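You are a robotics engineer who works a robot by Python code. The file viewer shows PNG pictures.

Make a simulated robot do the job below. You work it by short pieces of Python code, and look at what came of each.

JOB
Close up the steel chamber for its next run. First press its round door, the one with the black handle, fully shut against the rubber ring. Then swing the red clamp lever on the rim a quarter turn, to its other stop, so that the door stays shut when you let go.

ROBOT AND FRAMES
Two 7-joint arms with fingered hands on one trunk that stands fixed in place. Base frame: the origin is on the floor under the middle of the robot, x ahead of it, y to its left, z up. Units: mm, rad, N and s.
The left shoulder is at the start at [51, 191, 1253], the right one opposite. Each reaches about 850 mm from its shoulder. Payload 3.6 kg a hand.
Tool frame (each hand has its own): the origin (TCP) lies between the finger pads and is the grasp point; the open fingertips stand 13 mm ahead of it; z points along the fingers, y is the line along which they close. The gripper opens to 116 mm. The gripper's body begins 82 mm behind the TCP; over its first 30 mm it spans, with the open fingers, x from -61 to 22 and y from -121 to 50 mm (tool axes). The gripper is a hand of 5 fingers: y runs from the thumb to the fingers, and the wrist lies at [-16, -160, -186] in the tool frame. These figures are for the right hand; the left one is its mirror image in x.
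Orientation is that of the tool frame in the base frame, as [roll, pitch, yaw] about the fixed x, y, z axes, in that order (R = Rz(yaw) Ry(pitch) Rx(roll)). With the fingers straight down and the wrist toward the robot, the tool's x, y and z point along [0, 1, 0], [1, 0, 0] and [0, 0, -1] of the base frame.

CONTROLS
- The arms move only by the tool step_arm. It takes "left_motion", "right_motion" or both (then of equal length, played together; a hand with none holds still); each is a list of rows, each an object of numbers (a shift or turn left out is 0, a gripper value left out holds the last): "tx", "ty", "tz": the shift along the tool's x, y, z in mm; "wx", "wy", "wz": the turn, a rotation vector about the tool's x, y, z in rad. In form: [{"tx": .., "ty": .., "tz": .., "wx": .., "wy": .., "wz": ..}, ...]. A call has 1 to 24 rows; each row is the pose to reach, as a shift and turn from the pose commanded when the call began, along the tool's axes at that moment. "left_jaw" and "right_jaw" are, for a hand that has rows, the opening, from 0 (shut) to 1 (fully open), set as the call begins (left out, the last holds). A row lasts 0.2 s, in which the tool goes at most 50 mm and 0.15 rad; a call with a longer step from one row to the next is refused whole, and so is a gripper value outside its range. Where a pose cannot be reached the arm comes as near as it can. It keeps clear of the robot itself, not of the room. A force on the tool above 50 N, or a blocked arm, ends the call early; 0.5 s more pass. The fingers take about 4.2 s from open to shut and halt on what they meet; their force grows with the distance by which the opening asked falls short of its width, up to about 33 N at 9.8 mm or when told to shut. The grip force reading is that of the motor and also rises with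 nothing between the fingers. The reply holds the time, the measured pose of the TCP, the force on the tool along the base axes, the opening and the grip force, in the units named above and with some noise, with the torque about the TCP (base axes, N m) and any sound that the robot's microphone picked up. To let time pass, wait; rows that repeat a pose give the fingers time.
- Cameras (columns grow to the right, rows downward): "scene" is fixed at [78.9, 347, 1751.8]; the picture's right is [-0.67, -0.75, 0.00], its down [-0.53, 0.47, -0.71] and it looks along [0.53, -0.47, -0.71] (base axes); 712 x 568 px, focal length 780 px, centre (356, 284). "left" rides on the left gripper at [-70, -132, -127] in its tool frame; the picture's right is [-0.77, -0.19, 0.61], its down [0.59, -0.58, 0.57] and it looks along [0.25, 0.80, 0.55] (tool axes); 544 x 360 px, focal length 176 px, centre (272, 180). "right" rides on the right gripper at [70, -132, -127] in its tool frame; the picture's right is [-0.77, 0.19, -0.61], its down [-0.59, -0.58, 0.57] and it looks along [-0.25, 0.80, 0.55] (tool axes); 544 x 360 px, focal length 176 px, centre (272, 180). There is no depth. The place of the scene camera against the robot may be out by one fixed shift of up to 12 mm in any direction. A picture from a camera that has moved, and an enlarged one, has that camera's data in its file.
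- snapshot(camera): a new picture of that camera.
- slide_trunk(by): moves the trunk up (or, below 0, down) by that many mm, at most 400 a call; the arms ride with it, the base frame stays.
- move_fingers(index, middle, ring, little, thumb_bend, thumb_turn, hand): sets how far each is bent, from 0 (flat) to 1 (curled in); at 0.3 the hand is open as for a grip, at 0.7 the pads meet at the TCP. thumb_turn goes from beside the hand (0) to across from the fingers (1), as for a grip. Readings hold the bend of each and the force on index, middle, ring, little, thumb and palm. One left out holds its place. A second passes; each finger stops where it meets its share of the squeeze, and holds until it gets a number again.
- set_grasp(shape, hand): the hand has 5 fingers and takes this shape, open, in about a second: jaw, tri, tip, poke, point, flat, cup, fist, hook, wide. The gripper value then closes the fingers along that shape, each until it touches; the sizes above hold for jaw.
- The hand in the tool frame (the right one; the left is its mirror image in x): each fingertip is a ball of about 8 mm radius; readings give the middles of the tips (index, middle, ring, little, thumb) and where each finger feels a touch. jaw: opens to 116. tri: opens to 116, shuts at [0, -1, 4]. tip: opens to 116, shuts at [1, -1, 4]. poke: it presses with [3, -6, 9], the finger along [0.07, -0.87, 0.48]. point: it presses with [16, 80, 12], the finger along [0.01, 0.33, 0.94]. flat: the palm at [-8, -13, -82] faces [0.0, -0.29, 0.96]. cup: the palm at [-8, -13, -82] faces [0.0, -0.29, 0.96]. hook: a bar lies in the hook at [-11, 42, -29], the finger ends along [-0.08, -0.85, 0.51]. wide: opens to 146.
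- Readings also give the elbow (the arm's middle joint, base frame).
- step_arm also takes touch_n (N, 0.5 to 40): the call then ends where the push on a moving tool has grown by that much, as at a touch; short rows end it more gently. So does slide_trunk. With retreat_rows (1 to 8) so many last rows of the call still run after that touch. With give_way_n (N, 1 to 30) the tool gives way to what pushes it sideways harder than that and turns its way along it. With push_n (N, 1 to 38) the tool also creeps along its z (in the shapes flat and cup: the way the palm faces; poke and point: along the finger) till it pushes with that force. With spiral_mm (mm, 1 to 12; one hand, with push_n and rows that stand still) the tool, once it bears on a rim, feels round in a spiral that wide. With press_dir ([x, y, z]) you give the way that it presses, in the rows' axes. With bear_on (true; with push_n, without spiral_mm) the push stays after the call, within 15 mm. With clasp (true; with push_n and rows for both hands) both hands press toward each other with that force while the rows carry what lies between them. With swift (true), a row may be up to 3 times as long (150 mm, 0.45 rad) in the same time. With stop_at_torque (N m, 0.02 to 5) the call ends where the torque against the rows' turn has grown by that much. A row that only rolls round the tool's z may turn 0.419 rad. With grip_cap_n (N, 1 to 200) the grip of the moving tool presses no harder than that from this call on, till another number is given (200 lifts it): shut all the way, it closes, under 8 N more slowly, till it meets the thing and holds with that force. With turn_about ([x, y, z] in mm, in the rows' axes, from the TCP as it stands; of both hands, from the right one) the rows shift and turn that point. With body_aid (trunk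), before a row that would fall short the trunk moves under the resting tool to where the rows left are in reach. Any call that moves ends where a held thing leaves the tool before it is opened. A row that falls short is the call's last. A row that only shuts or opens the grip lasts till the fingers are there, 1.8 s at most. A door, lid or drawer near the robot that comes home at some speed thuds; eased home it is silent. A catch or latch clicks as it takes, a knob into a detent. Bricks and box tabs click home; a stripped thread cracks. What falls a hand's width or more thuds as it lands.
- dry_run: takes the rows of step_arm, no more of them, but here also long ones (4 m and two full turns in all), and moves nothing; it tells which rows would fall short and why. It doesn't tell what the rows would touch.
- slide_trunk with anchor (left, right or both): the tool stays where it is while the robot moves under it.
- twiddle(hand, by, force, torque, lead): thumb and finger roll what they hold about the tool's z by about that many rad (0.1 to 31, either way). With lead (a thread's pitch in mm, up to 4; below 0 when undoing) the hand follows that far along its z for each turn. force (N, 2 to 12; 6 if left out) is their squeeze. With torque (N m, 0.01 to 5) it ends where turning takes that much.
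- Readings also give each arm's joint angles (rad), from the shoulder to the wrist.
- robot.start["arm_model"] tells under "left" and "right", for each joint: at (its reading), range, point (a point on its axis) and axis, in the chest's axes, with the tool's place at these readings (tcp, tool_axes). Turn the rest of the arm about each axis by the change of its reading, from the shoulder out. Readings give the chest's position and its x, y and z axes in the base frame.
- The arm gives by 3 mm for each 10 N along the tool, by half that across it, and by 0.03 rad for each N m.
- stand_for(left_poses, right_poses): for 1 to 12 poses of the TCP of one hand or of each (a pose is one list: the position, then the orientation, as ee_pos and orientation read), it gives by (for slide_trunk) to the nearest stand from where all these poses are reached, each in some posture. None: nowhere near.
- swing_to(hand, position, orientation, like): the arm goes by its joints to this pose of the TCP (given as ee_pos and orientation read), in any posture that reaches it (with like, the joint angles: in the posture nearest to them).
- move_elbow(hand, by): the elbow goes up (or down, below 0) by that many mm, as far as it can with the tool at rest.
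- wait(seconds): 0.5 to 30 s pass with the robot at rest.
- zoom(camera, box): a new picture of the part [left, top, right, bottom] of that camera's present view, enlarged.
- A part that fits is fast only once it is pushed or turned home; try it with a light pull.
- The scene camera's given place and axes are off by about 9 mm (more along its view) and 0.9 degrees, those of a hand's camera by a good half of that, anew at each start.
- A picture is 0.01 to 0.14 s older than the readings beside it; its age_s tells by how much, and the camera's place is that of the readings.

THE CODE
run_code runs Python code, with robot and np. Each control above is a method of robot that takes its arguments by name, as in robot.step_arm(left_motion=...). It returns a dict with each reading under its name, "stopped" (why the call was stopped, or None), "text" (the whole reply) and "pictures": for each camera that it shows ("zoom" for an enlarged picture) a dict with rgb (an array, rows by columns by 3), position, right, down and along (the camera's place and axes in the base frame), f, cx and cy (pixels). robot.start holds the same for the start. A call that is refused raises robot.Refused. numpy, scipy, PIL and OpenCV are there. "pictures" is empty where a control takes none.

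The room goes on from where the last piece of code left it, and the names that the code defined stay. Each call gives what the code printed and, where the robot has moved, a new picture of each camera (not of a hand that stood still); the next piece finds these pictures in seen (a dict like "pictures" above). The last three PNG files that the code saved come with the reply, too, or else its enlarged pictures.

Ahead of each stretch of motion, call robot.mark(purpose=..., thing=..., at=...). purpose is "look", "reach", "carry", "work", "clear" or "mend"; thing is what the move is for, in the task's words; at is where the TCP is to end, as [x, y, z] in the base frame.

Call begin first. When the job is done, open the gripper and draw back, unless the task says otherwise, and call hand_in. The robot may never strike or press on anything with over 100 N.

Request:
begin()

```text
The code runs in /workdir/runs/start0.
time_s: 0.0
left_ee_pos: [494.3, 339.3, 1272.4]
left_orientation: [-3.141, -0.001, 1.573]
left_ft_force: [0.1, -0.6, -0.7]
left_moment: [-0.04, 0.01, -0.03]
left_opening: 115.9
left_gripper_force: 0.0
left_shape: jaw
left_bend: [0.3, 0.3, 0.3, 0.3, 0.3, 0.98]
left_finger forces: [0.0, 0.1, 0.1, 0.0, 0.1, 0.1]
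left_fingertips: [[-10.1, 65.5, 4.6], [9.7, 66.5, 5.0], [28.0, 65.7, -0.1], [44.5, 66.1, -20.1], [0.1, -67.0, 3.3]]
left_joint angles: [0.812, 1.328, 0.141, 1.948, 1.251, -1.728, 0.525]
left_elbow: [185.5, 474.5, 1238.9]
right_ee_pos: [493.2, -146.0, 1348.0]
right_orientation: [3.142, -0.001, 1.57]
right_ft_force: [0.4, -1.2, -1.0]
right_moment: [-0.01, -0.01, 0.01]
right_opening: 115.9
right_gripper_force: 0.1
right_shape: jaw
right_bend: [0.3, 0.3, 0.3, 0.3, 0.3, 0.98]
right_finger forces: [0.1, 0.0, 0.0, 0.0, 0.0, 0.0]
right_fingertips: [[8.8, 65.9, 5.0], [-10.4, 65.9, 4.8], [-28.1, 65.7, -0.2], [-44.2, 66.0, -20.3], [0.7, -66.4, 4.4]]
right_joint angles: [1.649, 1.148, -0.595, 1.955, -1.84, 1.859, -2.103]
right_elbow: [279.4, -388.2, 1361.8]
trunk travel left (down, up): [-441.0, 321.0]
chest position: [16.8, 0.8, 1248.5]
chest axes: [[0.9985, 0.0004, -0.0554], [-0.0004, 1.0, -0.0001], [0.0554, 0.0002, 0.9985]]
at 0 s; pictures: scene, right, left
```

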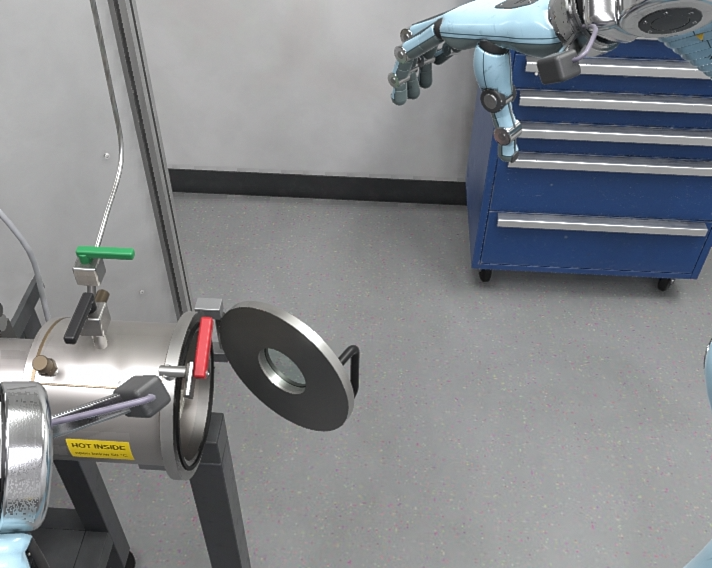

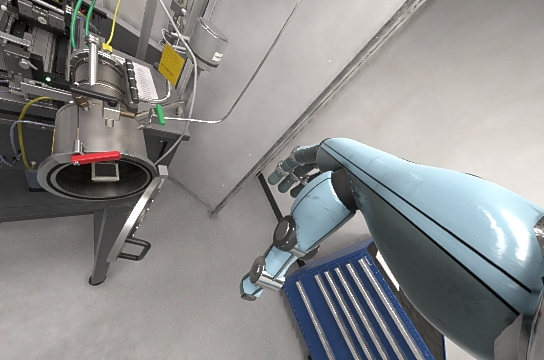

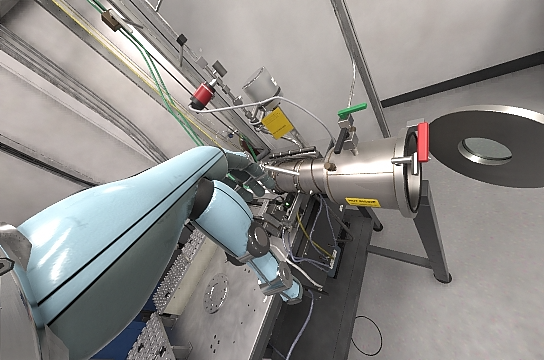

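```python
import numpy as np
from PIL import Image
S=robot.start
for k,p in S['pictures'].items():
    print(k,{a:b for a,b in p.items() if a!='rgb'})
print(S['arm_model'])
z1=robot.zoom(camera='scene',box=[130,270,380,500])
z2=robot.zoom(camera='right',box=[20,110,200,290])
z3=robot.zoom(camera='left',box=[370,80,544,240])
for n,z in (('z1',z1),('z2',z2),('z3',z3)):
    p=z['pictures']['zoom']
    print({a:b for a,b in p.items() if a!='rgb'},p['rgb'].shape)
    Image.fromarray(p['rgb']).save(n+'.png')
```

```text
scene {'position': array([  78.9,  347. , 1751.8]), 'right': array([-0.6668, -0.7453,  0.    ]), 'down': array([-0.5264,  0.471 , -0.7078]), 'along': array([ 0.5275, -0.472 , -0.7064]), 'f': 780.3, 'cx': 356.0, 'cy': 284.0, 'age_s': 0.113}
right {'position': array([ 362.5,  -75.9, 1474.1]), 'right': array([ 0.1869, -0.7694,  0.6108]), 'down': array([-0.5764, -0.5894, -0.5661]), 'along': array([ 0.7956, -0.2462, -0.5536]), 'f': 175.5, 'cx': 272.0, 'cy': 180.0, 'age_s': 0.015}
left {'position': array([ 362. ,  268.1, 1398.6]), 'right': array([-0.1872, -0.7694, -0.6108]), 'down': array([-0.577 ,  0.5893, -0.5655]), 'along': array([ 0.795 ,  0.2465, -0.5542]), 'f': 175.5, 'cx': 272.0, 'cy': 180.0, 'age_s': 0.025}
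{'left': {'at': [0.81088, 1.32802, 0.14207, 1.94761, 1.2507, -1.7277, 0.52517], 'range': [[-1.15192, 2.96706], [-0.40143, 2.56563], [-2.56563, 2.56563], [0.03491, 2.51327], [-2.86234, 2.86234], [-2.00713, 2.00713], [-3.00197, 3.00197]], 'point': [[19.6, 124.4, 0.1], [34.2, 190.6, 6.1], [69.2, 277.0, -2.0], [168.3, 473.8, 2.0], [223.1, 451.4, 78.5], [304.2, 354.4, 228.1], [347.0, 354.5, 193.6]], 'axis': [[0.0001, -0.9553, -0.2956], [0.6886, -0.2143, 0.6927], [-0.3744, -0.9232, 0.0866], [0.7122, -0.3461, -0.6108], [-0.4144, 0.495, -0.7637], [-0.3139, -0.8654, -0.3906], [-0.7791, -0.0004, 0.627]], 'slides': [False, False, False, False, False, False, False], 'tcp': [474.4, 338.3, 50.9], 'tool_axes': [[-0.0005, 1.0, 0.0001], [0.9985, 0.0005, 0.0554], [0.0554, 0.0001, -0.9985]]}, 'right': {'at': [1.64934, 1.14895, -0.59586, 1.95425, -1.83958, 1.85947, -2.10242], 'range': [[-1.15192, 2.96706], [-0.40143, 2.56563], [-2.56563, 2.56563], [0.03491, 2.51327], [-2.86234, 2.86234], [-2.00713, 2.00713], [-3.00197, 3.00197]], 'point': [[19.6, -124.7, 0.1], [39.7, -186.4, 20.8], [101.3, -252.0, 46.2], [255.5, -387.6, 126.2], [284.8, -323.8, 192.7], [301.0, -162.0, 301.8], [343.8, -161.9, 267.3]], 'axis': [[-0.0001, -0.9554, 0.2954], [0.0788, -0.2945, -0.9524], [0.6587, -0.7017, 0.2715], [-0.6635, -0.3716, 0.6493], [0.0825, 0.8263, 0.5572], [-0.5407, 0.5068, -0.6714], [0.779, 0.0005, -0.627]], 'slides': [False, False, False, False, False, False, False], 'tcp': [471.1, -145.7, 124.6], 'tool_axes': [[-0.0004, 1.0, 0.0002], [0.9985, 0.0004, 0.0553], [0.0553, 0.0002, -0.9985]]}}
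{'position': array([  78.9,  347. , 1751.8]), 'right': array([-0.6668, -0.7453,  0.    ]), 'down': array([-0.5264,  0.471 , -0.7078]), 'along': array([ 0.5275, -0.472 , -0.7064]), 'f': 1927.0, 'cx': 605.4, 'cy': 34.6, 'age_s': 0.113} (568, 712, 3)
{'position': array([ 362.5,  -75.9, 1474.1]), 'right': array([ 0.1869, -0.7694,  0.6108]), 'down': array([-0.5764, -0.5894, -0.5661]), 'along': array([ 0.7956, -0.2462, -0.5536]), 'f': 350.9, 'cx': 544.0, 'cy': 140.0, 'age_s': 0.015} (360, 544, 3)
{'position': array([ 362. ,  268.1, 1398.6]), 'right': array([-0.1872, -0.7694, -0.6108]), 'down': array([-0.577 ,  0.5893, -0.5655]), 'along': array([ 0.795 ,  0.2465, -0.5542]), 'f': 394.8, 'cx': -68.0, 'cy': 225.0, 'age_s': 0.025} (360, 544, 3)
at 0 s; pictures: z1.png, z2.png, z3.png
```

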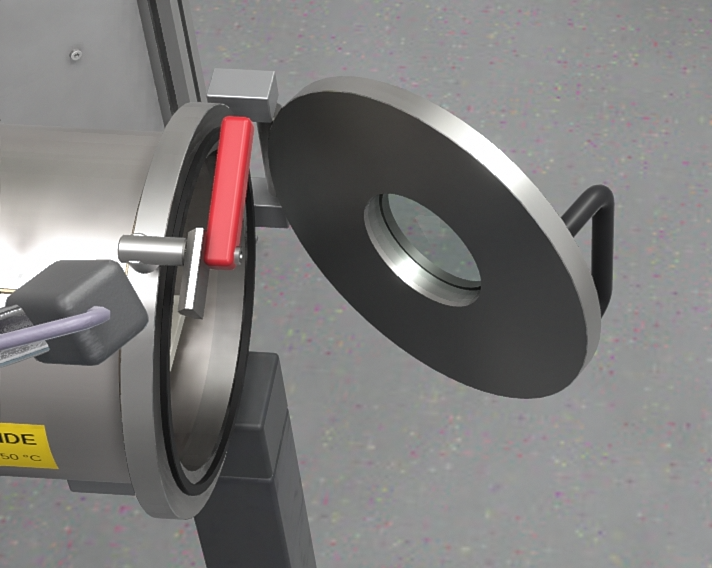

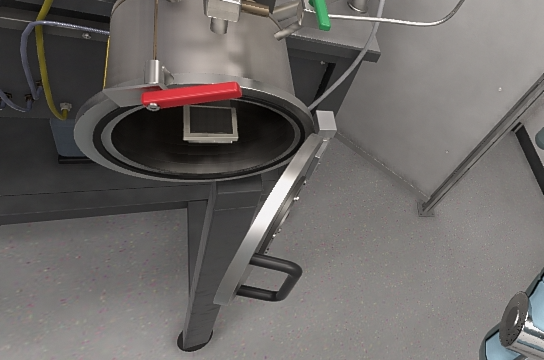

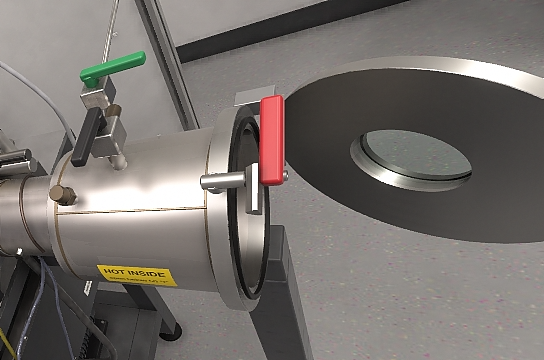

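```python
Z={}
def zm(name,cam,box):
    p=robot.zoom(camera=cam,box=box)['pictures']['zoom']
    Z[name]=p
    Image.fromarray(p['rgb']).save(name+'.png')
    print(name,p['f'],p['cx'],p['cy'],p['rgb'].shape)
    return p
Z['z1']=z1['pictures']['zoom'];Z['z2']=z2['pictures']['zoom'];Z['z3']=z3['pictures']['zoom']
zm('s_cl','scene',[140,295,270,405])
zm('r_cl','right',[55,130,145,190])
zm('l_cl','left',[370,115,460,180])
```

```text
s_cl 4029.1 1135.7 -56.8 (568, 712, 3)
r_cl 1052.8 1304.0 300.0 (360, 544, 3)
l_cl 971.8 -520.0 360.0 (360, 544, 3)
at 0 s; pictures: s_cl.png, r_cl.png, l_cl.png
```

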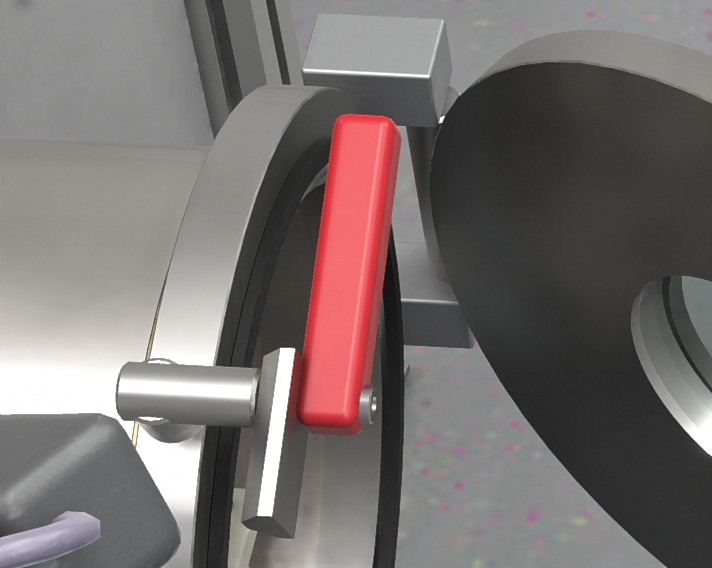

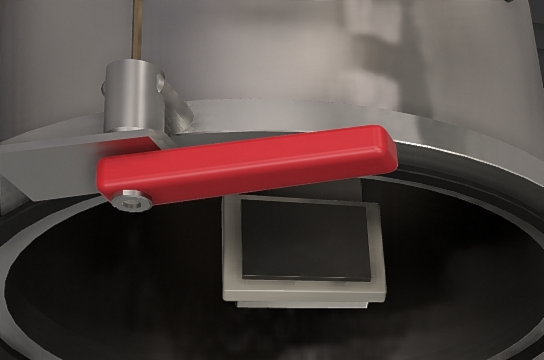

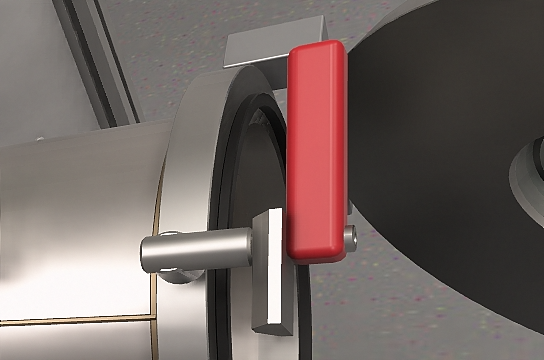

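```python
def ray(p,u,v):
    d=p['along']+p['right']*(u-p['cx'])/p['f']+p['down']*(v-p['cy'])/p['f']
    return np.array(p['position'],float),d/np.linalg.norm(d)
def tri(obs):
    A=np.zeros((3,3));b=np.zeros(3);R=[]
    for n,u,v in obs:
        o,d=ray(Z[n] if isinstance(n,str) else n,u,v);M=np.eye(3)-np.outer(d,d);A+=M;b+=M@o;R.append((o,M))
    x=np.linalg.solve(A,b)
    return x.round(1),[round(float(np.linalg.norm(M@(x-o))),1) for o,M in R]
def proj(p,X):
    X=np.atleast_2d(X)-p['position']
    z=X@p['along']
    return np.stack([p['cx']+p['f']*(X@p['right'])/z,p['cy']+p['f']*(X@p['down'])/z],-1)
print('screw',tri([('s_cl',374,405),('r_cl',131,203),('l_cl',354,238)]))
print('screw rl',tri([('r_cl',131,203),('l_cl',354,238)]))
print('lever tip',tri([('s_cl',367,125),('r_cl',386,145),('l_cl',318,47)]))
print('lever tip',tri([('r_cl',386,145),('l_cl',318,47)]))
print('boss back',tri([('s_cl',122,390),('r_cl',134,70),('l_cl',143,254)]))
zm('s_h','scene',[290,320,380,440])
zm('r_h','right',[95,205,175,275])
zm('r_hi','right',[120,150,190,210])
```

```text
screw (array([ 555.3,  124.9, 1116.9]), [1.8, 0.7, 2.3])
screw rl (array([ 555.3,  125.4, 1115.5]), [1.3, 1.3])
lever tip (array([ 599.2,   93. , 1141.5]), [1.3, 1.1, 2.1])
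lever tip (array([ 599.2,   93.5, 1140.6]), [1.5, 1.5])
boss back (array([ 591. ,  160.7, 1117.7]), [2.1, 0.8, 2.8])
s_h 3693.3 455.4 -170.4 (568, 712, 3)
r_h 902.4 976.6 -128.6 (360, 544, 3)
r_hi 1052.8 974.0 180.0 (360, 544, 3)
at 0 s; pictures: s_h.png, r_h.png, r_hi.png
```

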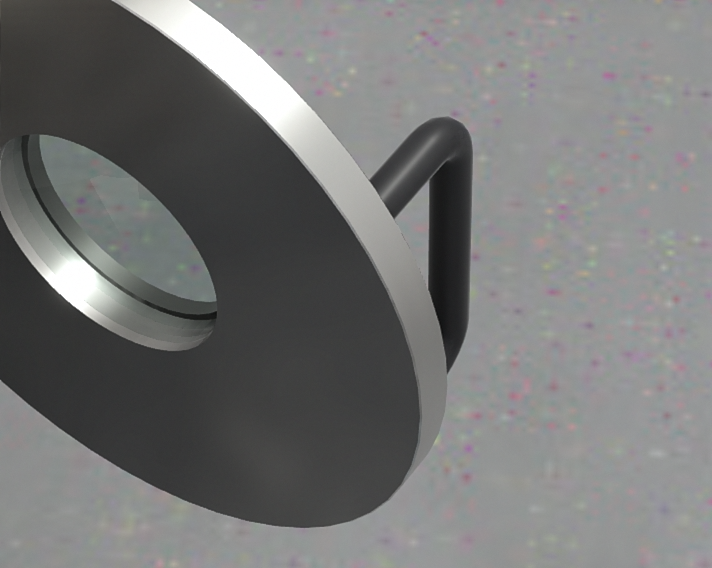

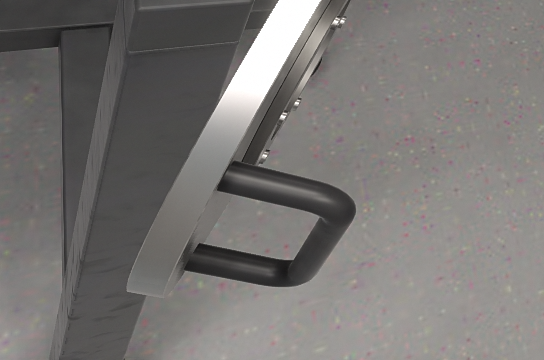

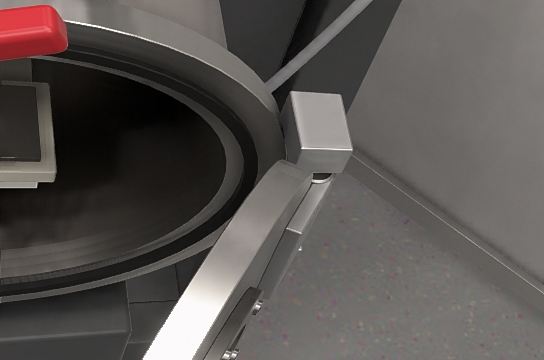

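```python
print('hb front near',tri([('s_cl',430,78),('r_hi',302,148)]))
print('hb front far',tri([('s_cl',444,20),('r_hi',352,149),('l_cl',323,15)]))
print('hb back near',tri([('s_cl',303,68),('r_hi',291,92),('l_cl',224,66)]))
print('hb back far',tri([('s_cl',319,14),('r_hi',340,94),('l_cl',228,35)]))
print('handle top corner',tri([('s_h',449,140),('r_h',337,208)]))
print('handle bot corner',tri([('s_h',448,325),('r_h',294,272)]))
zm('s_door','scene',[205,295,370,440])
zm('l_door','left',[420,95,544,195])
zm('r_fl','right',[30,135,180,215])
```

```text
hb front near (array([ 669.2,   40.3, 1064.4]), [0.2, 0.2])
hb front far (array([ 683.1,   27.1, 1062.5]), [1.0, 1.1, 1.8])
hb back near (array([ 690.8,   61.3, 1063. ]), [1.6, 0.7, 2.1])
hb back far (array([ 704.4,   48.3, 1062.5]), [1.1, 1.2, 2.0])
handle top corner (array([ 521.5,  -47.6, 1050.9]), [0.7, 0.7])
handle bot corner (array([519.6, -46.3, 978.6]), [1.4, 1.4])
s_door 3056.6 624.3 -43.1 (568, 712, 3)
l_door 631.7 -435.2 306.0 (360, 544, 3)
r_fl 636.4 877.7 198.1 (360, 544, 3)
at 0 s; pictures: s_door.png, l_door.png, r_fl.png
```

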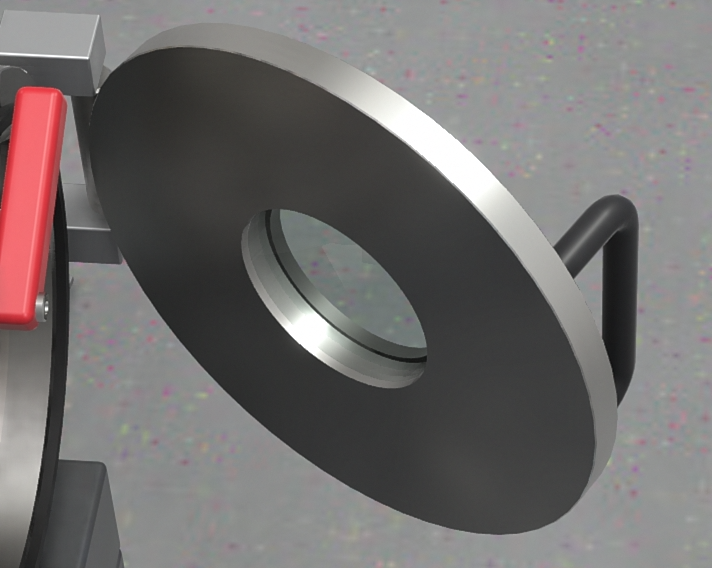

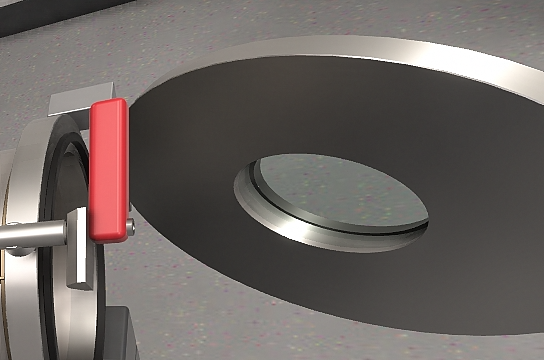

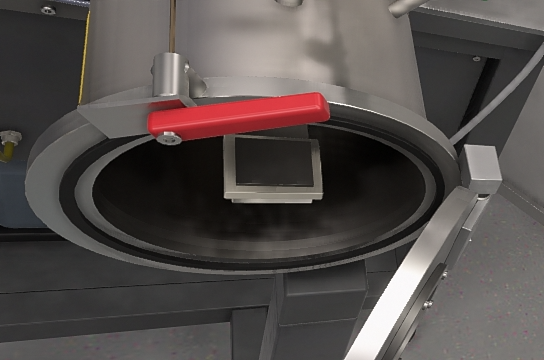

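```python
from scipy.optimize import least_squares
from PIL import ImageDraw
def circ(c,az,r,n=720):
    t=np.linspace(0,2*np.pi,n);u=np.array([-np.sin(az),np.cos(az),0])
    return np.array(c)+r*(np.outer(np.cos(t),u)+np.outer(np.sin(t),[0,0,1]))
def cres(c,az,r,obs):
    out=[]
    C=circ(c,az,r,2000)
    for n,pts in obs:
        P=proj(Z[n],C);dist=np.linalg.norm(np.array(c)-Z[n]['position'])
        for q in pts:
            d=np.linalg.norm(P-q,axis=1);i=min(d.argmin(),1998);t=P[i+1]-P[i];t/=np.linalg.norm(t)
            e=np.array(q)-P[i];out.append((t[0]*e[1]-t[1]*e[0])*dist/Z[n]['f'])
    return np.array(out)
door_obs=[('s_door',[(91,135),(100,88),(130,59),(190,46),(260,59),(340,97),(420,156),(500,237),(560,325),(594,420),(585,490),(545,527),(500,534),(430,522),(330,474),(230,392),(160,314),(110,228)]),
('l_door',[(135,101),(170,78),(230,61),(300,55),(400,64),(480,82),(540,104),(150,224),(210,267),(300,304),(400,328),(490,335)])]
win_obs=[('s_door',[(242,245),(250,219),(275,209),(330,222),(385,267),(420,320),(427,355),(415,381),(388,388),(330,371),(275,322),(250,280)]),
('l_door',[(234,185),(250,163),(300,153),(360,163),(410,189),(429,220),(412,243),(365,253),(300,243),(250,214)])]
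f=lambda x:np.r_[cres(x[:3],x[3],x[4],door_obs),cres(x[:3],x[3],x[5],win_obs)]
r=least_squares(f,[590,20,1010,np.radians(-75),100,35],diff_step=1e-4)
print(r.x,np.degrees(r.x[3]),np.abs(r.fun).max(),r.fun.std());doorfit=r.x
fl_obs=[('r_fl',[(26,180),(35,158),(60,136),(40,218),(90,249),(150,267),(230,275),(300,271),(370,255),(340,103),(400,120),(440,145),(457,170)]),
('s_cl',[(300,106),(275,150),(250,220),(230,295),(218,360),(203,450),(195,550),(325,90)]),
('l_cl',[(243,68),(228,100),(215,160),(208,225),(206,300),(207,350)])]
f=lambda x:cres(x[:3],x[3],x[4],fl_obs)
r=least_squares(f,[600,110,1010,np.radians(-135),105],diff_step=1e-4)
print(r.x,np.degrees(r.x[3]),np.abs(r.fun).max(),r.fun.std());flfit=r.x
def overlay(p,curves,name,pts=()):
    im=Image.fromarray(p['rgb']).copy();d=ImageDraw.Draw(im)
    for C in curves:
        P=proj(p,C);d.line([tuple(q) for q in P],fill=(0,255,0),width=1)
    for X in pts:
        u,v=proj(p,X)[0];d.ellipse([u-3,v-3,u+3,v+3],outline=(255,255,0))
    im.save(name+'.png')
cs=[circ(doorfit[:3],doorfit[3],doorfit[4]),circ(flfit[:3],flfit[3],flfit[4])]
for n in('z1','z2','z3'):overlay(Z[n],cs,'o'+n)
```

```text
[ 575.77567081   20.8028573  1015.39694904   -1.30944647   96.1535729
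   35.80952905] -75.02575603031487 2.587038298705638 1.1129612563896099
[ 612.62971854  116.80996028 1020.11998179   -2.36627128   96.62633792] -135.57735737597048 2.8712496908654472 0.9508994487136333
at 0 s; pictures: oz1.png, oz2.png, oz3.png
```

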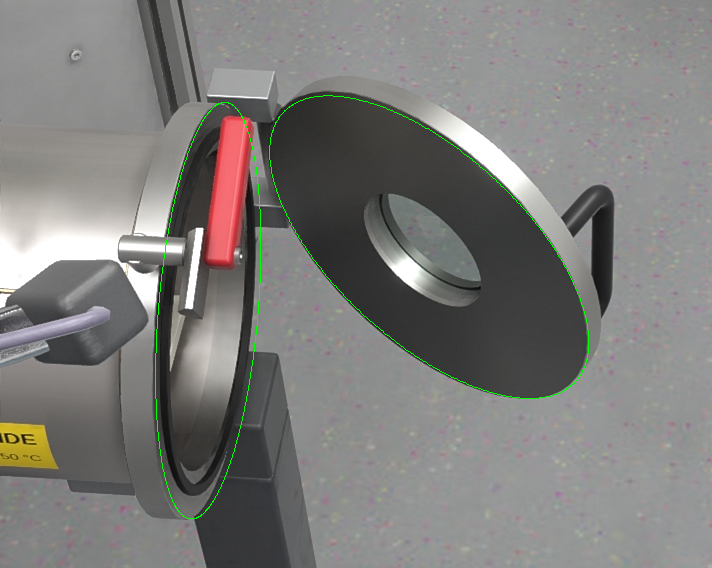

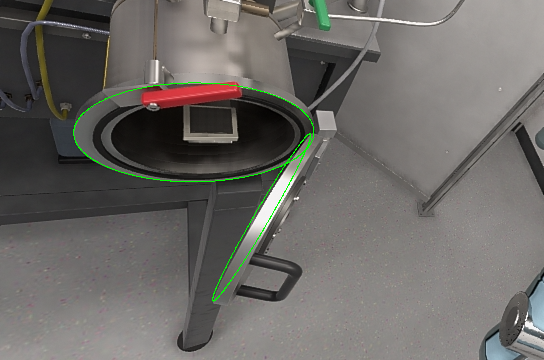

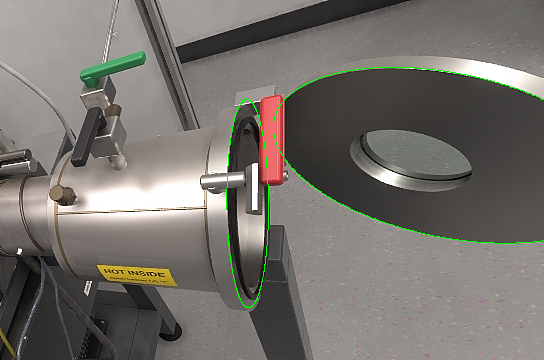

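```python
from scipy.spatial.transform import Rotation as Ro, Slerp
import inspect
print([k for k in S.keys()])
AM=S['arm_model']
def chest(st): return np.array(st['chest position'],float),np.array(st['chest axes'],float).T
def fk(h,q,st=S):
    m=AM[h];R=np.eye(3);t=np.zeros(3);pts=[]
    for i in range(7):
        p=np.array(m['point'][i]);a=np.array(m['axis'][i]);a=a/np.linalg.norm(a)
        pts.append(R@p+t)
        Ri=Ro.from_rotvec(a*(q[i]-m['at'][i])).as_matrix()
        t=t+R@(p-Ri@p);R=R@Ri
    cp,cR=chest(st)
    return cp+cR@(R@np.array(m['tcp'])+t),cR@R@np.array(m['tool_axes']).T,[cp+cR@p for p in pts]
def ik(h,P,R,q0,st=S):
    lo,hi=np.array(AM[h]['range']).T
    def f(q):
        p,r,_=fk(h,q,st)
        return np.r_[p-P,300*Ro.from_matrix(r@R.T).as_rotvec(),1.0*(q-q0)]
    r=least_squares(f,np.clip(q0,lo+1e-3,hi-1e-3),bounds=(lo,hi))
    return r.x,np.linalg.norm(r.fun[:6])
def pose(st,h): return np.array(st[h+'_ee_pos'],float),Ro.from_euler('xyz',st[h+'_orientation']).as_matrix()
def rpy(R): return Ro.from_matrix(R).as_euler('xyz').tolist()
def rows(P0,R0,poses):
    out=[]
    for P,R in poses:
        t=R0.T@(P-P0);w=Ro.from_matrix(R0.T@R).as_rotvec()
        out.append(dict(zip(('tx','ty','tz','wx','wy','wz'),map(float,np.r_[t,w]))))
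    return out
UP=np.array([0,0,1.])
az=flfit[3];C=np.array([flfit[0],flfit[1],1018.]);N=np.array([np.cos(az),np.sin(az),0]);U=np.cross(N,UP)
print(N,U)
def Rr(a):
    a=np.radians(a);z=np.array([np.cos(a),np.sin(a),0]);return np.stack([UP,np.cross(z,UP),z],1)
def Rl(th):
    th=np.radians(th);z=-(np.cos(th)*UP+np.sin(th)*U);y=-N;return np.stack([np.cross(y,z),y,z],1)
np.set_printoptions(precision=2,suppress=True)
q=np.array(S['right_joint angles'])
for P,a in (([560,-105,1020],125),([520,-47,1020],125),([497,40,1020],95),([525,130,1020],65),([525,130,1020],80)):
    q,e=ik('right',np.array(P,float),Rr(a),q);pp=fk('right',q)[2];print(a,q,round(e,1),pp[3],pp[5])
PIV=C+46*U+26*N+98*UP
def lev(ph,r=48): 
    ph=np.radians(ph);return PIV+r*(np.cos(ph)*UP+np.sin(ph)*U)
q=np.array(S['left_joint angles'])
for th0 in (0,25):
  for d in (0,30,60,90):
    q,e=ik('left',lev(-65+d),Rl(th0+d),q);pp=fk('left',q)[2];print(th0,d,q,round(e,1),pp[3],pp[5])
P0,R0=pose(S,'right')
print(robot.dry_run(right_motion=rows(P0,R0,[(np.array(P,float),Rr(a)) for P,a in (([560,-105,1020],125),([520,-47,1020],125),([497,40,1020],95),([525,130,1020],65))]))['text'])
P0,R0=pose(S,'left')
for th0 in (0,25):
  print(robot.dry_run(left_motion=rows(P0,R0,[(lev(-65)-60*Rl(th0)[:,2],Rl(th0))]+[(lev(-65+d),Rl(th0+d)) for d in (0,30,60,90)]))['text'])
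```

```text
['stopped', 'text', 'time_s', 'left_ee_pos', 'left_orientation', 'left_ft_force', 'left_moment', 'left_opening', 'left_gripper_force', 'left_shape', 'left_bend', 'left_finger forces', 'left_fingertips', 'left_joint angles', 'left_elbow', 'right_ee_pos', 'right_orientation', 'right_ft_force', 'right_moment', 'right_opening', 'right_gripper_force', 'right_shape', 'right_bend', 'right_finger forces', 'right_fingertips', 'right_joint angles', 'right_elbow', 'trunk travel left (down, up)', 'chest position', 'chest axes', 'pictures', 'arm_model']
[-0.71419613 -0.69994564  0.        ] [-0.69994564  0.71419613  0.        ]
125 [ 0.65  0.25  0.43  1.05 -1.57  1.63 -3.  ] 19.2 [ 245.41 -257.73 1016.11] [ 521.05 -346.14 1018.88]
125 [ 0.54  0.12  0.38  1.25 -1.6   1.59 -2.98] 0.0 [ 214.87 -223.2   987.08] [ 495.71 -291.42 1003.79]
95 [ 0.11 -0.38  0.25  1.89 -2.08  1.15 -2.86] 0.0 [ 79.01 -81.13 957.22] [ 353.76 -159.54 1003.78]
65 [-0.08 -0.4  -0.35  1.76 -2.86  0.19 -2.26] 19.3 [ 27.03 -61.37 962.97] [305.79  12.46 988.53]
80 [ 0.07 -0.19 -0.35  1.8  -2.66  0.38 -2.2 ] 0.0 [  68.35 -121.09  943.79] [ 335.01  -25.71 1003.79]
0 0 [ 1.58  0.67 -1.16  1.63  0.84 -2.01  1.84] 0.0 [ 359.59  266.95 1289.79] [ 466.56   -0.12 1322.57]
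0 30 [ 1.36  0.91 -0.98  2.07  0.65 -1.85  2.2 ] 0.0 [ 323.78  352.48 1254.49] [ 391.68   76.23 1308.51]
0 60 [ 1.03  1.08 -0.89  2.36  0.24 -1.6   2.59] 0.0 [ 264.7   416.08 1202.15] [ 331.77  137.36 1242.86]
0 90 [ 0.6   1.04 -0.82  2.38 -0.43 -1.32  3.  ] 0.0 [ 195.59  434.56 1117.39] [ 302.87  166.84 1143.2 ]
25 0 [ 1.27  0.75 -0.87  1.96  0.53 -1.94  2.02] 0.0 [ 336.54  321.06 1212.86] [ 412.5    55.   1298.24]
25 30 [ 0.96  0.89 -0.75  2.26  0.22 -1.68  2.34] 0.0 [ 282.66  380.96 1157.96] [ 353.39  115.3  1248.84]
25 60 [ 0.61  0.91 -0.71  2.34 -0.31 -1.34  2.76] 0.0 [ 211.02  408.91 1093.27] [ 319.5   149.87 1163.83]
25 90 [ 0.12  0.31 -0.33  2.15 -0.99 -0.63  3.  ] 0.0 [ 88.21 278.83 950.12] [ 319.9   149.46 1066.03]
right hand would fall short: row 1, 2, 4 (row 1: joint 7 at its end (1 is at the shoulder); short by 22.0 mm and 0.105 rad; another posture of the arm reaches the last pose; with body_aid the robot looks for a place from which the rows are in reach)
right fingertips at the last pose, as now bent (base frame): [[588.0, 107.0, 1028.0], [588.0, 107.0, 1009.0], [586.0, 102.0, 991.0], [577.0, 84.0, 975.0], [467.0, 162.0, 1019.0]]
every row is in reach
left fingertips at the last pose, as now bent (base frame): [[597.0, 187.0, 1169.0], [597.0, 187.0, 1150.0], [594.0, 191.0, 1132.0], [580.0, 205.0, 1116.0], [501.0, 95.0, 1160.0]]
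every row is in reach
left fingertips at the last pose, as now bent (base frame): [[594.0, 191.0, 1171.0], [600.0, 185.0, 1154.0], [602.0, 183.0, 1135.0], [594.0, 191.0, 1112.0], [501.0, 96.0, 1162.0]]
at 0 s; pictures: scene
```

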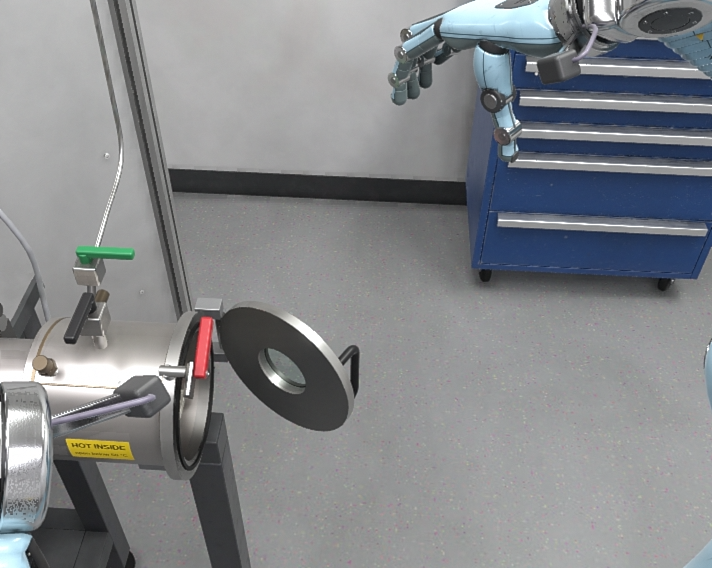

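```python
HINGE=np.array([681.,41.,0]);H0=np.array([520.5,-47,1018.])
def hp(deg,P=H0):
    d=P-HINGE;return HINGE+Ro.from_rotvec([0,0,-np.radians(deg)]).apply(d)
print(hp(60.5),hp(60.5,doorfit[:3]),C)
def Rr2(a,tilt=0,roll=0): return Rr(a)@Ro.from_euler('YZ',[tilt,roll],degrees=True).as_matrix()
P0,R0=pose(S,'right')
for a0,a1 in ((110,80),(105,90),(100,95),(90,90),(120,75)):
  for tilt in (-15,0,15):
    R=Rr2(a0,tilt)
    ps=[(H0-60*R[:,2],R)]+[(hp(60.5*s),Rr2(a0+(a1-a0)*s,tilt)) for s in np.linspace(0,1,7)]
    print(a0,a1,tilt,R[2,2].round(2),robot.dry_run(right_motion=rows(P0,R0,ps))['text'].split('\n')[0])
def swivel(h,P,R,q0,dz=0,n=25):
    lo,hi=np.array(AM[h]['range']).T;out=[]
    q=q0.copy()
    for j2 in np.linspace(1.3,-0.3,9):
        def f(x):
            qq=np.insert(x,1,j2);p,r,_=fk(h,qq)
            return np.r_[p+dz*UP-P,300*Ro.from_matrix(r@R.T).as_rotvec()]
        r=least_squares(f,np.delete(q,1))
        if r.cost<1:
            q=np.insert(r.x,1,j2);out.append((q,fk(h,q)[2][3]+dz*UP))
    return out
for P,a in ((H0,105),(hp(60.5),85)):
    for q,e in swivel('right',P,Rr(a),np.array([.54,.8,0,1.5,-1.6,1.3,-3])):print(a,q,e)
```

```text
[ 525.37  137.36 1018.  ] [ 611.61  122.64 1015.4 ] [ 612.63  116.81 1018.  ]
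110 80 -15 -0.26 right hand would fall short: row 8 (row 8: the arm would meet the robot's body; short by 26.0 mm and 0.07 rad; another posture of the arm reaches the last pose; with body_aid the robot looks for a place from which the rows are in reach)
110 80 0 0.0 right hand would fall short: row 8 (row 8: the arm would meet the robot's body; short by 28.0 mm and 0.07 rad; another posture of the arm reaches the last pose; with body_aid the robot looks for a place from which the rows are in reach)
110 80 15 0.26 right hand would fall short: row 8 (row 8: the arm would meet the robot's body; short by 28.0 mm and 0.07 rad; another posture of the arm reaches the last pose; with body_aid the robot looks for a place from which the rows are in reach)
105 90 -15 -0.26 every row is in reach
105 90 0 0.0 every row is in reach
105 90 15 0.26 every row is in reach
100 95 -15 -0.26 every row is in reach
100 95 0 0.0 every row is in reach
100 95 15 0.26 every row is in reach
90 90 -15 -0.26 every row is in reach
90 90 0 0.0 every row is in reach
90 90 15 0.26 every row is in reach
120 75 -15 -0.26 right hand would fall short: row 7, 8 (row 7: the arm would meet the robot's body; short by 4.0 mm and 0.017 rad; another posture of the arm reaches the last pose; with body_aid the robot looks for a place from which the rows are in reach)
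120 75 0 0.0 right hand would fall short: row 1, 7, 8 (row 1: joint 7 at its end (1 is at the shoulder); short by 7.0 mm and 0.035 rad; another posture of the arm reaches the last pose; with body_aid the robot looks for a place from which the rows are in reach)
120 75 15 0.26 right hand would fall short: row 1, 8 (row 1: joint 7 at its end (1 is at the shoulder); short by 8.0 mm and 0.035 rad; another posture of the arm reaches the last pose; with body_aid the robot looks for a place from which the rows are in reach)
105 [ 0.87  1.1  -1.4   1.66  0.92  0.57 -4.46] [ 232.97 -428.55 1161.11]
105 [ 0.45  0.9  -0.72  1.65 -0.22  0.41 -3.58] [ 172.04 -413.08 1067.34]
105 [ 0.32  0.7  -0.41  1.64 -0.86  0.54 -3.1 ] [ 146.17 -376.95 1017.53]
105 [ 0.26  0.5  -0.18  1.64 -1.21  0.74 -2.91] [ 132.23 -331.58  982.47]
105 [ 0.24  0.3   0.02  1.64 -1.45  0.95 -2.84] [ 127.87 -279.9   959.83]
105 [ 0.26  0.1   0.23  1.64 -1.64  1.16 -2.83] [ 132.75 -224.16  949.81]
105 [ 0.33 -0.1   0.47  1.64 -1.82  1.39 -2.87] [ 147.5  -166.18  953.88]
105 [ 0.49 -0.3   0.79  1.65 -2.04  1.64 -2.96] [ 175.27 -106.68  976.65]
85 [ 0.63  0.5  -1.08  1.79 -0.81 -0.57 -3.17] [ 230.89 -297.68 1019.23]
85 [ 0.39  0.3  -0.76  1.78 -0.48 -0.35 -3.81] [ 166.1  -255.39  967.03]
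85 [ 0.24  0.1  -0.55  1.77  0.15 -0.3  -4.67] [ 121.7  -203.46  945.18]
85 [ 0.15 -0.1  -0.38  1.77  0.61 -0.39 -5.35] [  90.42 -148.1   941.53]
85 [ 0.08 -0.3  -0.22  1.76  0.79 -0.54 -5.73] [ 70.59 -92.84 952.04]
at 0 s; pictures: scene
```

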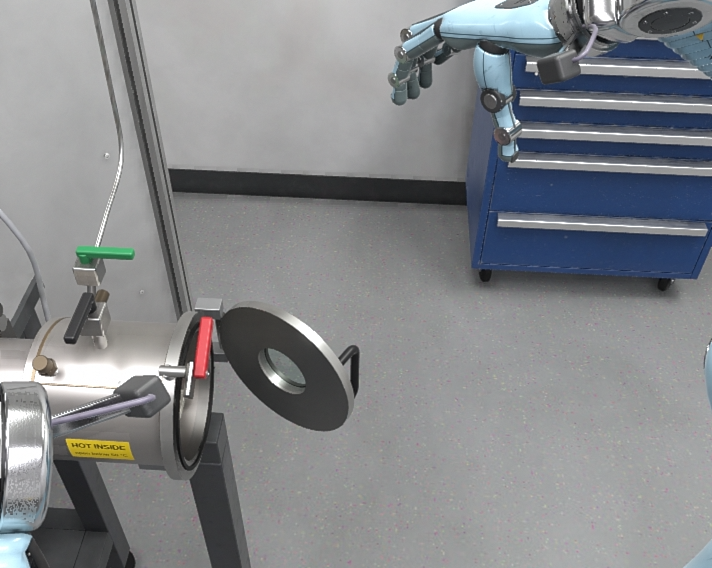

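```python
q0=np.array(S['right_joint angles'])
for a0 in (95,105,115):
    R=Rr(a0);Ppre=H0-65*R[:,2]
    q1,e=ik('right',Ppre,R,np.array([.9,1.2,-1.4,1.66,-2.22,-.57,-1.32]))
    print(a0,q1,e)
    path=[]
    for s in np.linspace(0,1,11)[1:]:
        p,r,pp=fk('right',q0+(q1-q0)*s);path.append((p,r))
        if a0==105:print(p,np.degrees(Ro.from_matrix(r@R0.T).as_rotvec()),pp[3])
    for a1 in (50,60,70,80):
        ps=path+[(hp(60.5*s),Rr(a0+(a1-a0)*s)) for s in np.linspace(0,1,7)]
        print(a0,a1,robot.dry_run(right_motion=rows(P0,R0,ps))['text'].split('\n')[0])
    q=q1
    for s in np.linspace(0,1,5):
        q,e=ik('right',hp(60.5*s),Rr(a0+(60-a0)*s),q);pp=fk('right',q)[2];print('   ',q,round(e,1),pp[3],pp[5])
print(robot.stand_for(right_poses=[list(hp(60.5*s))+rpy(Rr(105-50*s)) for s in (0,.5,1)],left_poses=[list(lev(-65+d))+rpy(Rl(10+d)) for d in (0,45,90)])['text'])
```

```text
95 [ 0.74  1.22 -1.31  1.73 -2.04 -0.58 -1.49] 0.004287331297655489
95 50 every row is in reach
95 60 every row is in reach
95 70 every row is in reach
95 80 every row is in reach
    [ 0.67  1.09 -1.19  1.82 -1.84 -0.42 -1.8 ] 0.0 [ 200.89 -436.83 1130.21] [ 377.32 -246.6  1001.81]
    [ 0.74  1.01 -1.34  1.99 -1.16 -0.65 -2.53] 0.0 [ 220.39 -417.77 1119.27] [ 331.19 -177.53 1001.77]
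    [ 0.76  0.81 -1.38  2.04 -0.91 -0.93 -2.87] 0.0 [ 241.67 -372.64 1083.37] [ 301.4  -101.39 1001.78]
    [ 0.82  0.57 -1.44  1.96 -0.81 -1.22 -3.  ] 0.0 [ 269.46 -305.21 1059.35] [ 288.89  -22.19 1001.79]
    [ 0.94  0.34 -1.49  1.76 -0.72 -1.45 -3.  ] 0.0 [ 295.99 -227.44 1060.17] [ 293.58   56.07 1001.79]
105 [ 0.93  1.16 -1.5   1.52 -2.33 -0.75 -1.13] 0.0038733536616146784
[ 541.92 -115.74 1319.08] [10.29 -1.42  0.08] [ 281.97 -390.99 1342.03]
[ 584.07  -94.33 1289.51] [20.3  -2.67 -0.17] [ 283.07 -395.72 1323.45]
[ 618.76  -79.75 1257.89] [29.9  -3.73 -0.27] [ 282.5  -400.65 1304.68]
[ 644.13  -71.35 1224.14] [39.1  -4.42 -0.01] [ 280.24 -405.75 1285.89]
[ 658.48  -68.2  1188.54] [47.93 -4.54  0.78] [ 276.24 -410.97 1267.26]
[ 660.43  -69.36 1151.71] [56.46 -3.84  2.15] [ 270.52 -416.26 1248.96]
[ 649.12  -74.15 1114.68] [64.78 -2.06  4.07] [ 263.1  -421.57 1231.17]
[ 624.35  -82.28 1078.86] [72.99  1.01  6.45] [ 254.01 -426.86 1214.05]
[ 586.63  -93.96 1045.98] [81.16  5.57  9.09] [ 243.33 -432.07 1197.79]
[ 537.32 -109.78 1018.  ] [89.39 11.71 11.8 ] [ 231.14 -437.15 1182.54]
105 50 every row is in reach
105 60 every row is in reach
105 70 every row is in reach
105 80 every row is in reach
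    [ 0.87  1.1  -1.4   1.66 -2.22 -0.57 -1.32] 0.0 [ 232.93 -428.53 1160.98] [ 414.17 -268.44 1001.84]
    [ 0.83  1.04 -1.42  1.91 -1.41 -0.58 -2.2 ] 0.0 [ 233.34 -420.1  1142.29] [ 355.58 -198.49 1001.78]
    [ 0.86  0.87 -1.49  2.01 -0.96 -0.89 -2.71] 0.0 [ 258.25 -379.31 1112.62] [ 314.99 -117.98 1001.78]
    [ 0.85  0.61 -1.46  1.96 -0.81 -1.18 -2.96] 0.0 [ 274.67 -312.22 1069.84] [ 294.14  -31.53 1001.79]
    [ 0.94  0.34 -1.49  1.76 -0.72 -1.45 -3.  ] 0.0 [ 295.99 -227.44 1060.17] [ 293.58   56.07 1001.79]
115 [ 1.06  1.05 -1.63  1.25 -2.5  -0.97 -0.88] 0.00921355624254301
115 50 every row is in reach
115 60 every row is in reach
115 70 every row is in reach
115 80 every row is in reach
    [ 1.03  1.05 -1.57  1.48 -2.44 -0.77 -1.03] 0.0 [ 262.73 -409.79 1178.46] [ 454.24 -283.54 1001.86]
    [ 0.57  0.96 -1.    1.81 -2.28 -0.25 -1.47] 0.0 [ 193.59 -417.12 1089.56] [ 382.52 -216.09 1001.82]
    [ 0.17  0.43 -0.53  1.95 -2.72  0.23 -1.55] 0.0 [ 101.71 -307.04  962.81] [ 330.02 -133.38 1001.82]
    [-0.06 -0.18 -0.38  1.92 -2.86  0.35 -2.04] 0.0 [  30.16 -126.82  941.17] [ 299.83  -40.71 1001.79]
    [-0.1  -0.4  -0.36  1.7  -2.86  0.06 -2.27] 38.5 [ 23.92 -61.01 963.26] [300.95  22.56 971.82]
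solution.py:74: UserWarning: Gimbal lock detected. Setting third angle to zero since it is not possible to uniquely determine all angles.
by: -100.0
at 0 s; pictures: scene
```

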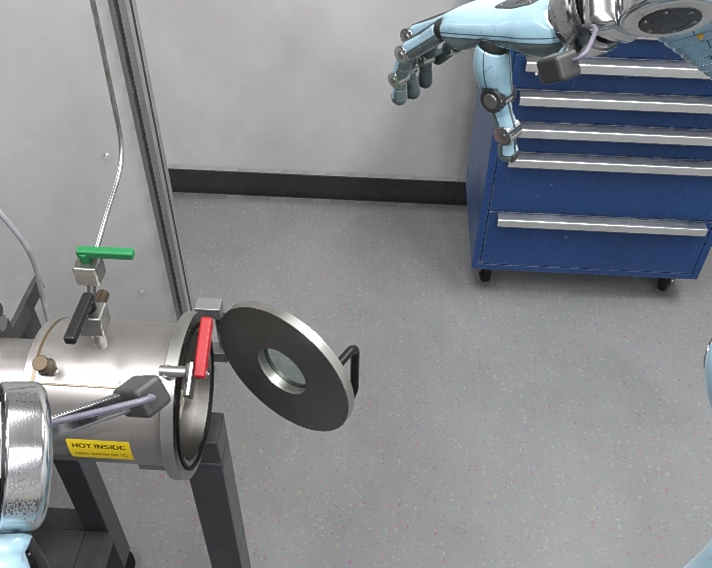

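```python
A0,A1=115,70
R=Rr(A0);Ppre=H0-75*R[:,2]
q1,e=ik('right',Ppre,R,np.array([1.0,1.15,-1.55,1.3,-2.4,-.9,-1.0]))
ease=lambda s:s*s*(3-2*s)
path=[]
pa,ra,_=fk('right',q0)
for s in ease(np.linspace(0,1,19)[1:]):
    p,r,pp=fk('right',q0+(q1-q0)*s)
    p=p+(1-s)*(P0-pa)
    lin=P0+(Ppre-P0)*s
    p=lin+0.75*(p-lin)
    path.append((p,r))
chk=path+[(hp(60.5*s),Rr(A0+(A1-A0)*s)) for s in np.linspace(0,1,6)]
t=robot.dry_run(right_motion=rows(P0,R0,chk))['text'];print(t)
# clearance of fingertips/thumb to the handle and the door plane
dn=np.array([np.cos(doorfit[3]),np.sin(doorfit[3]),0])
for p,r in path[::2]:
    pts=p+(r@np.array([[9,66,5],[-44,66,-20],[0,-67,4],[0,85,-30]]).T).T
    print(p,((pts-doorfit[:3])@dn).min().round(0))
o,d=ray(S['pictures']['right'],215,213);print('post foot',o-d*o[2]/d[2])
if t.startswith('every'):
    robot.mark(purpose='reach',thing='black handle of the round door',at=H0.tolist())
    st=robot.step_arm(right_motion=rows(P0,R0,path),right_jaw=0.55)
    print(st['text'])
```

```text
every row is in reach
right fingertips at the last pose, as now bent (base frame): [[590.0, 120.0, 1026.0], [590.0, 120.0, 1007.0], [588.0, 115.0, 989.0], [581.0, 96.0, 973.0], [465.0, 164.0, 1017.0]]
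[ 497.34 -143.42 1345.91] 121.0
[ 527.04 -126.44 1330.5 ] 111.0
[ 575.61 -104.6  1302.19] 99.0
[ 626.36  -90.07 1261.41] 95.0
[ 658.68  -86.24 1208.41] 99.0
[ 658.47  -88.96 1147.4 ] 106.0
[ 628.22  -95.51 1088.55] 114.0
[ 586.34 -105.24 1044.08] 115.0
[ 556.55 -113.63 1020.98] 109.0
post foot [1438.36 -259.88    0.  ]
time_s: 4.1
left_ee_pos: [494.4, 338.8, 1272.6]
left_orientation: [-3.141, -0.001, 1.573]
left_ft_force: [-0.8, -0.6, -1.0]
left_moment: [0.02, -0.01, 0.02]
left_opening: 115.9
left_gripper_force: 0.0
left_shape: jaw
left_bend: [0.3, 0.3, 0.3, 0.3, 0.3, 0.98]
left_finger forces: [0.0, 0.0, 0.0, 0.0, 0.0, 0.0]
left_fingertips: [[-10.1, 65.5, 4.6], [9.7, 66.5, 5.0], [28.0, 65.7, -0.1], [44.5, 66.1, -20.1], [0.1, -67.0, 3.3]]
left_joint angles: [0.813, 1.328, 0.141, 1.948, 1.251, -1.728, 0.527]
left_elbow: [185.8, 476.3, 1242.7]
right_ee_pos: [553.5, -114.7, 1017.5]
right_orientation: [-0.026, -1.568, -1.111]
right_ft_force: [-0.6, -0.4, 0.3]
right_moment: [0.01, 0.0, -0.01]
right_opening: 63.6
right_gripper_force: 0.1
right_shape: jaw
right_bend: [0.48, 0.48, 0.48, 0.48, 0.48, 1.0]
right_finger forces: [0.0, 0.1, 0.0, 0.0, 0.1, 0.1]
right_fingertips: [[8.3, 40.4, 4.7], [-10.4, 39.2, 4.1], [-27.5, 40.0, -0.5], [-44.3, 43.4, -17.7], [0.2, -41.4, 5.8]]
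right_joint angles: [0.534, 0.215, 0.454, 1.19, -1.571, 1.511, -3.009]
right_elbow: [217.5, -257.7, 994.4]
right joints allow a turn about the tool's z of: [1.745, 0.0]
trunk travel left (down, up): [-441.0, 321.0]
chest position: [16.9, 0.7, 1248.4]
chest axes: [[0.9985, 0.0, -0.0555], [0.0, 1.0, -0.0001], [0.0555, 0.0001, 0.9985]]
at 4 s; pictures: scene, right
```

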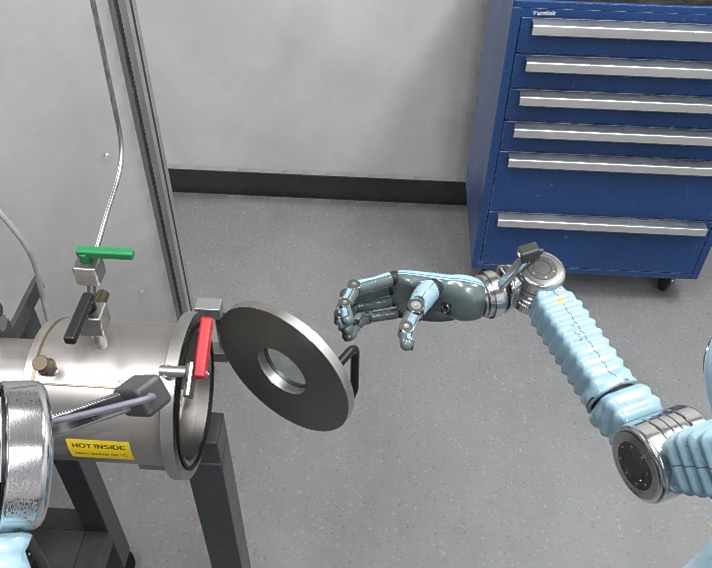

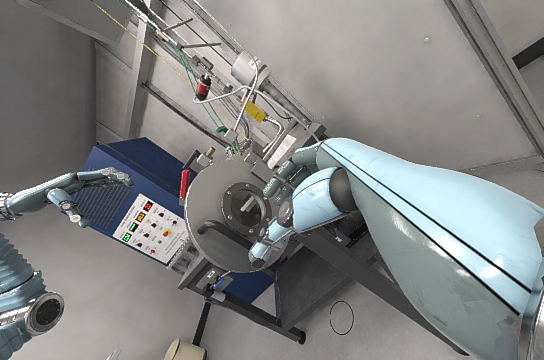

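```python
P0,R0=pose(st,'right')
for a0 in (115,108):
  for a1 in (60,70,75,80,85,90):
    ps=[(hp(60.5*s),Rr(a0+(a1-a0)*s)) for s in np.linspace(0,1,16)]
    print(a0,a1,robot.dry_run(right_motion=rows(P0,R0,ps))['text'].split('\n')[0])
zm('r2_door','right',[150,140,330,285])
zm('r2_h','right',[185,200,290,280])
zm('s2_h','scene',[310,280,440,410])
```

```text
115 60 right hand would fall short: row 11, 12, 13, 14, 15, 16 (row 11: the arm would meet the robot's body; short by 4.0 mm and 0.017 rad; another posture of the arm reaches the last pose; with body_aid the robot looks for a place from which the rows are in reach)
115 70 right hand would fall short: row 13, 14, 15, 16 (row 13: the arm would meet the robot's body; short by 10.0 mm and 0.035 rad; another posture of the arm reaches the last pose; with body_aid the robot looks for a place from which the rows are in reach)
115 75 right hand would fall short: row 14, 15, 16 (row 14: the arm would meet the robot's body; short by 12.0 mm and 0.052 rad; another posture of the arm reaches the last pose; with body_aid the robot looks for a place from which the rows are in reach)
115 80 right hand would fall short: row 15, 16 (row 15: the arm would meet the robot's body; short by 12.0 mm and 0.035 rad; another posture of the arm reaches the last pose; with body_aid the robot looks for a place from which the rows are in reach)
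115 85 every row is in reach
115 90 every row is in reach
108 60 right hand would fall short: row 11, 12, 13, 14, 15, 16 (row 11: the arm would meet the robot's body; short by 9.0 mm and 0.035 rad; another posture of the arm reaches the last pose; with body_aid the robot looks for a place from which the rows are in reach)
108 70 right hand would fall short: row 12, 13, 14, 15, 16 (row 12: the arm would meet the robot's body; short by 3.0 mm and 0.017 rad; another posture of the arm reaches the last pose; with body_aid the robot looks for a place from which the rows are in reach)
108 75 right hand would fall short: row 13, 15, 16 (row 13: the arm would meet the robot's body; short by 4.0 mm and 0.017 rad; another posture of the arm reaches the last pose; with body_aid the robot looks for a place from which the rows are in reach)
108 80 right hand would fall short: row 15, 16 (row 15: the arm would meet the robot's body; short by 10.0 mm and 0.017 rad; another posture of the arm reaches the last pose; with body_aid the robot looks for a place from which the rows are in reach)
108 85 every row is in reach
108 90 every row is in reach
r2_door 435.6 351.4 99.3 (360, 544, 3)
r2_h 789.6 427.2 -90.0 (360, 544, 3)
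s2_h 3409.2 273.0 17.5 (568, 712, 3)
at 4 s; pictures: scene, r2_door.png, r2_h.png, s2_h.png
```

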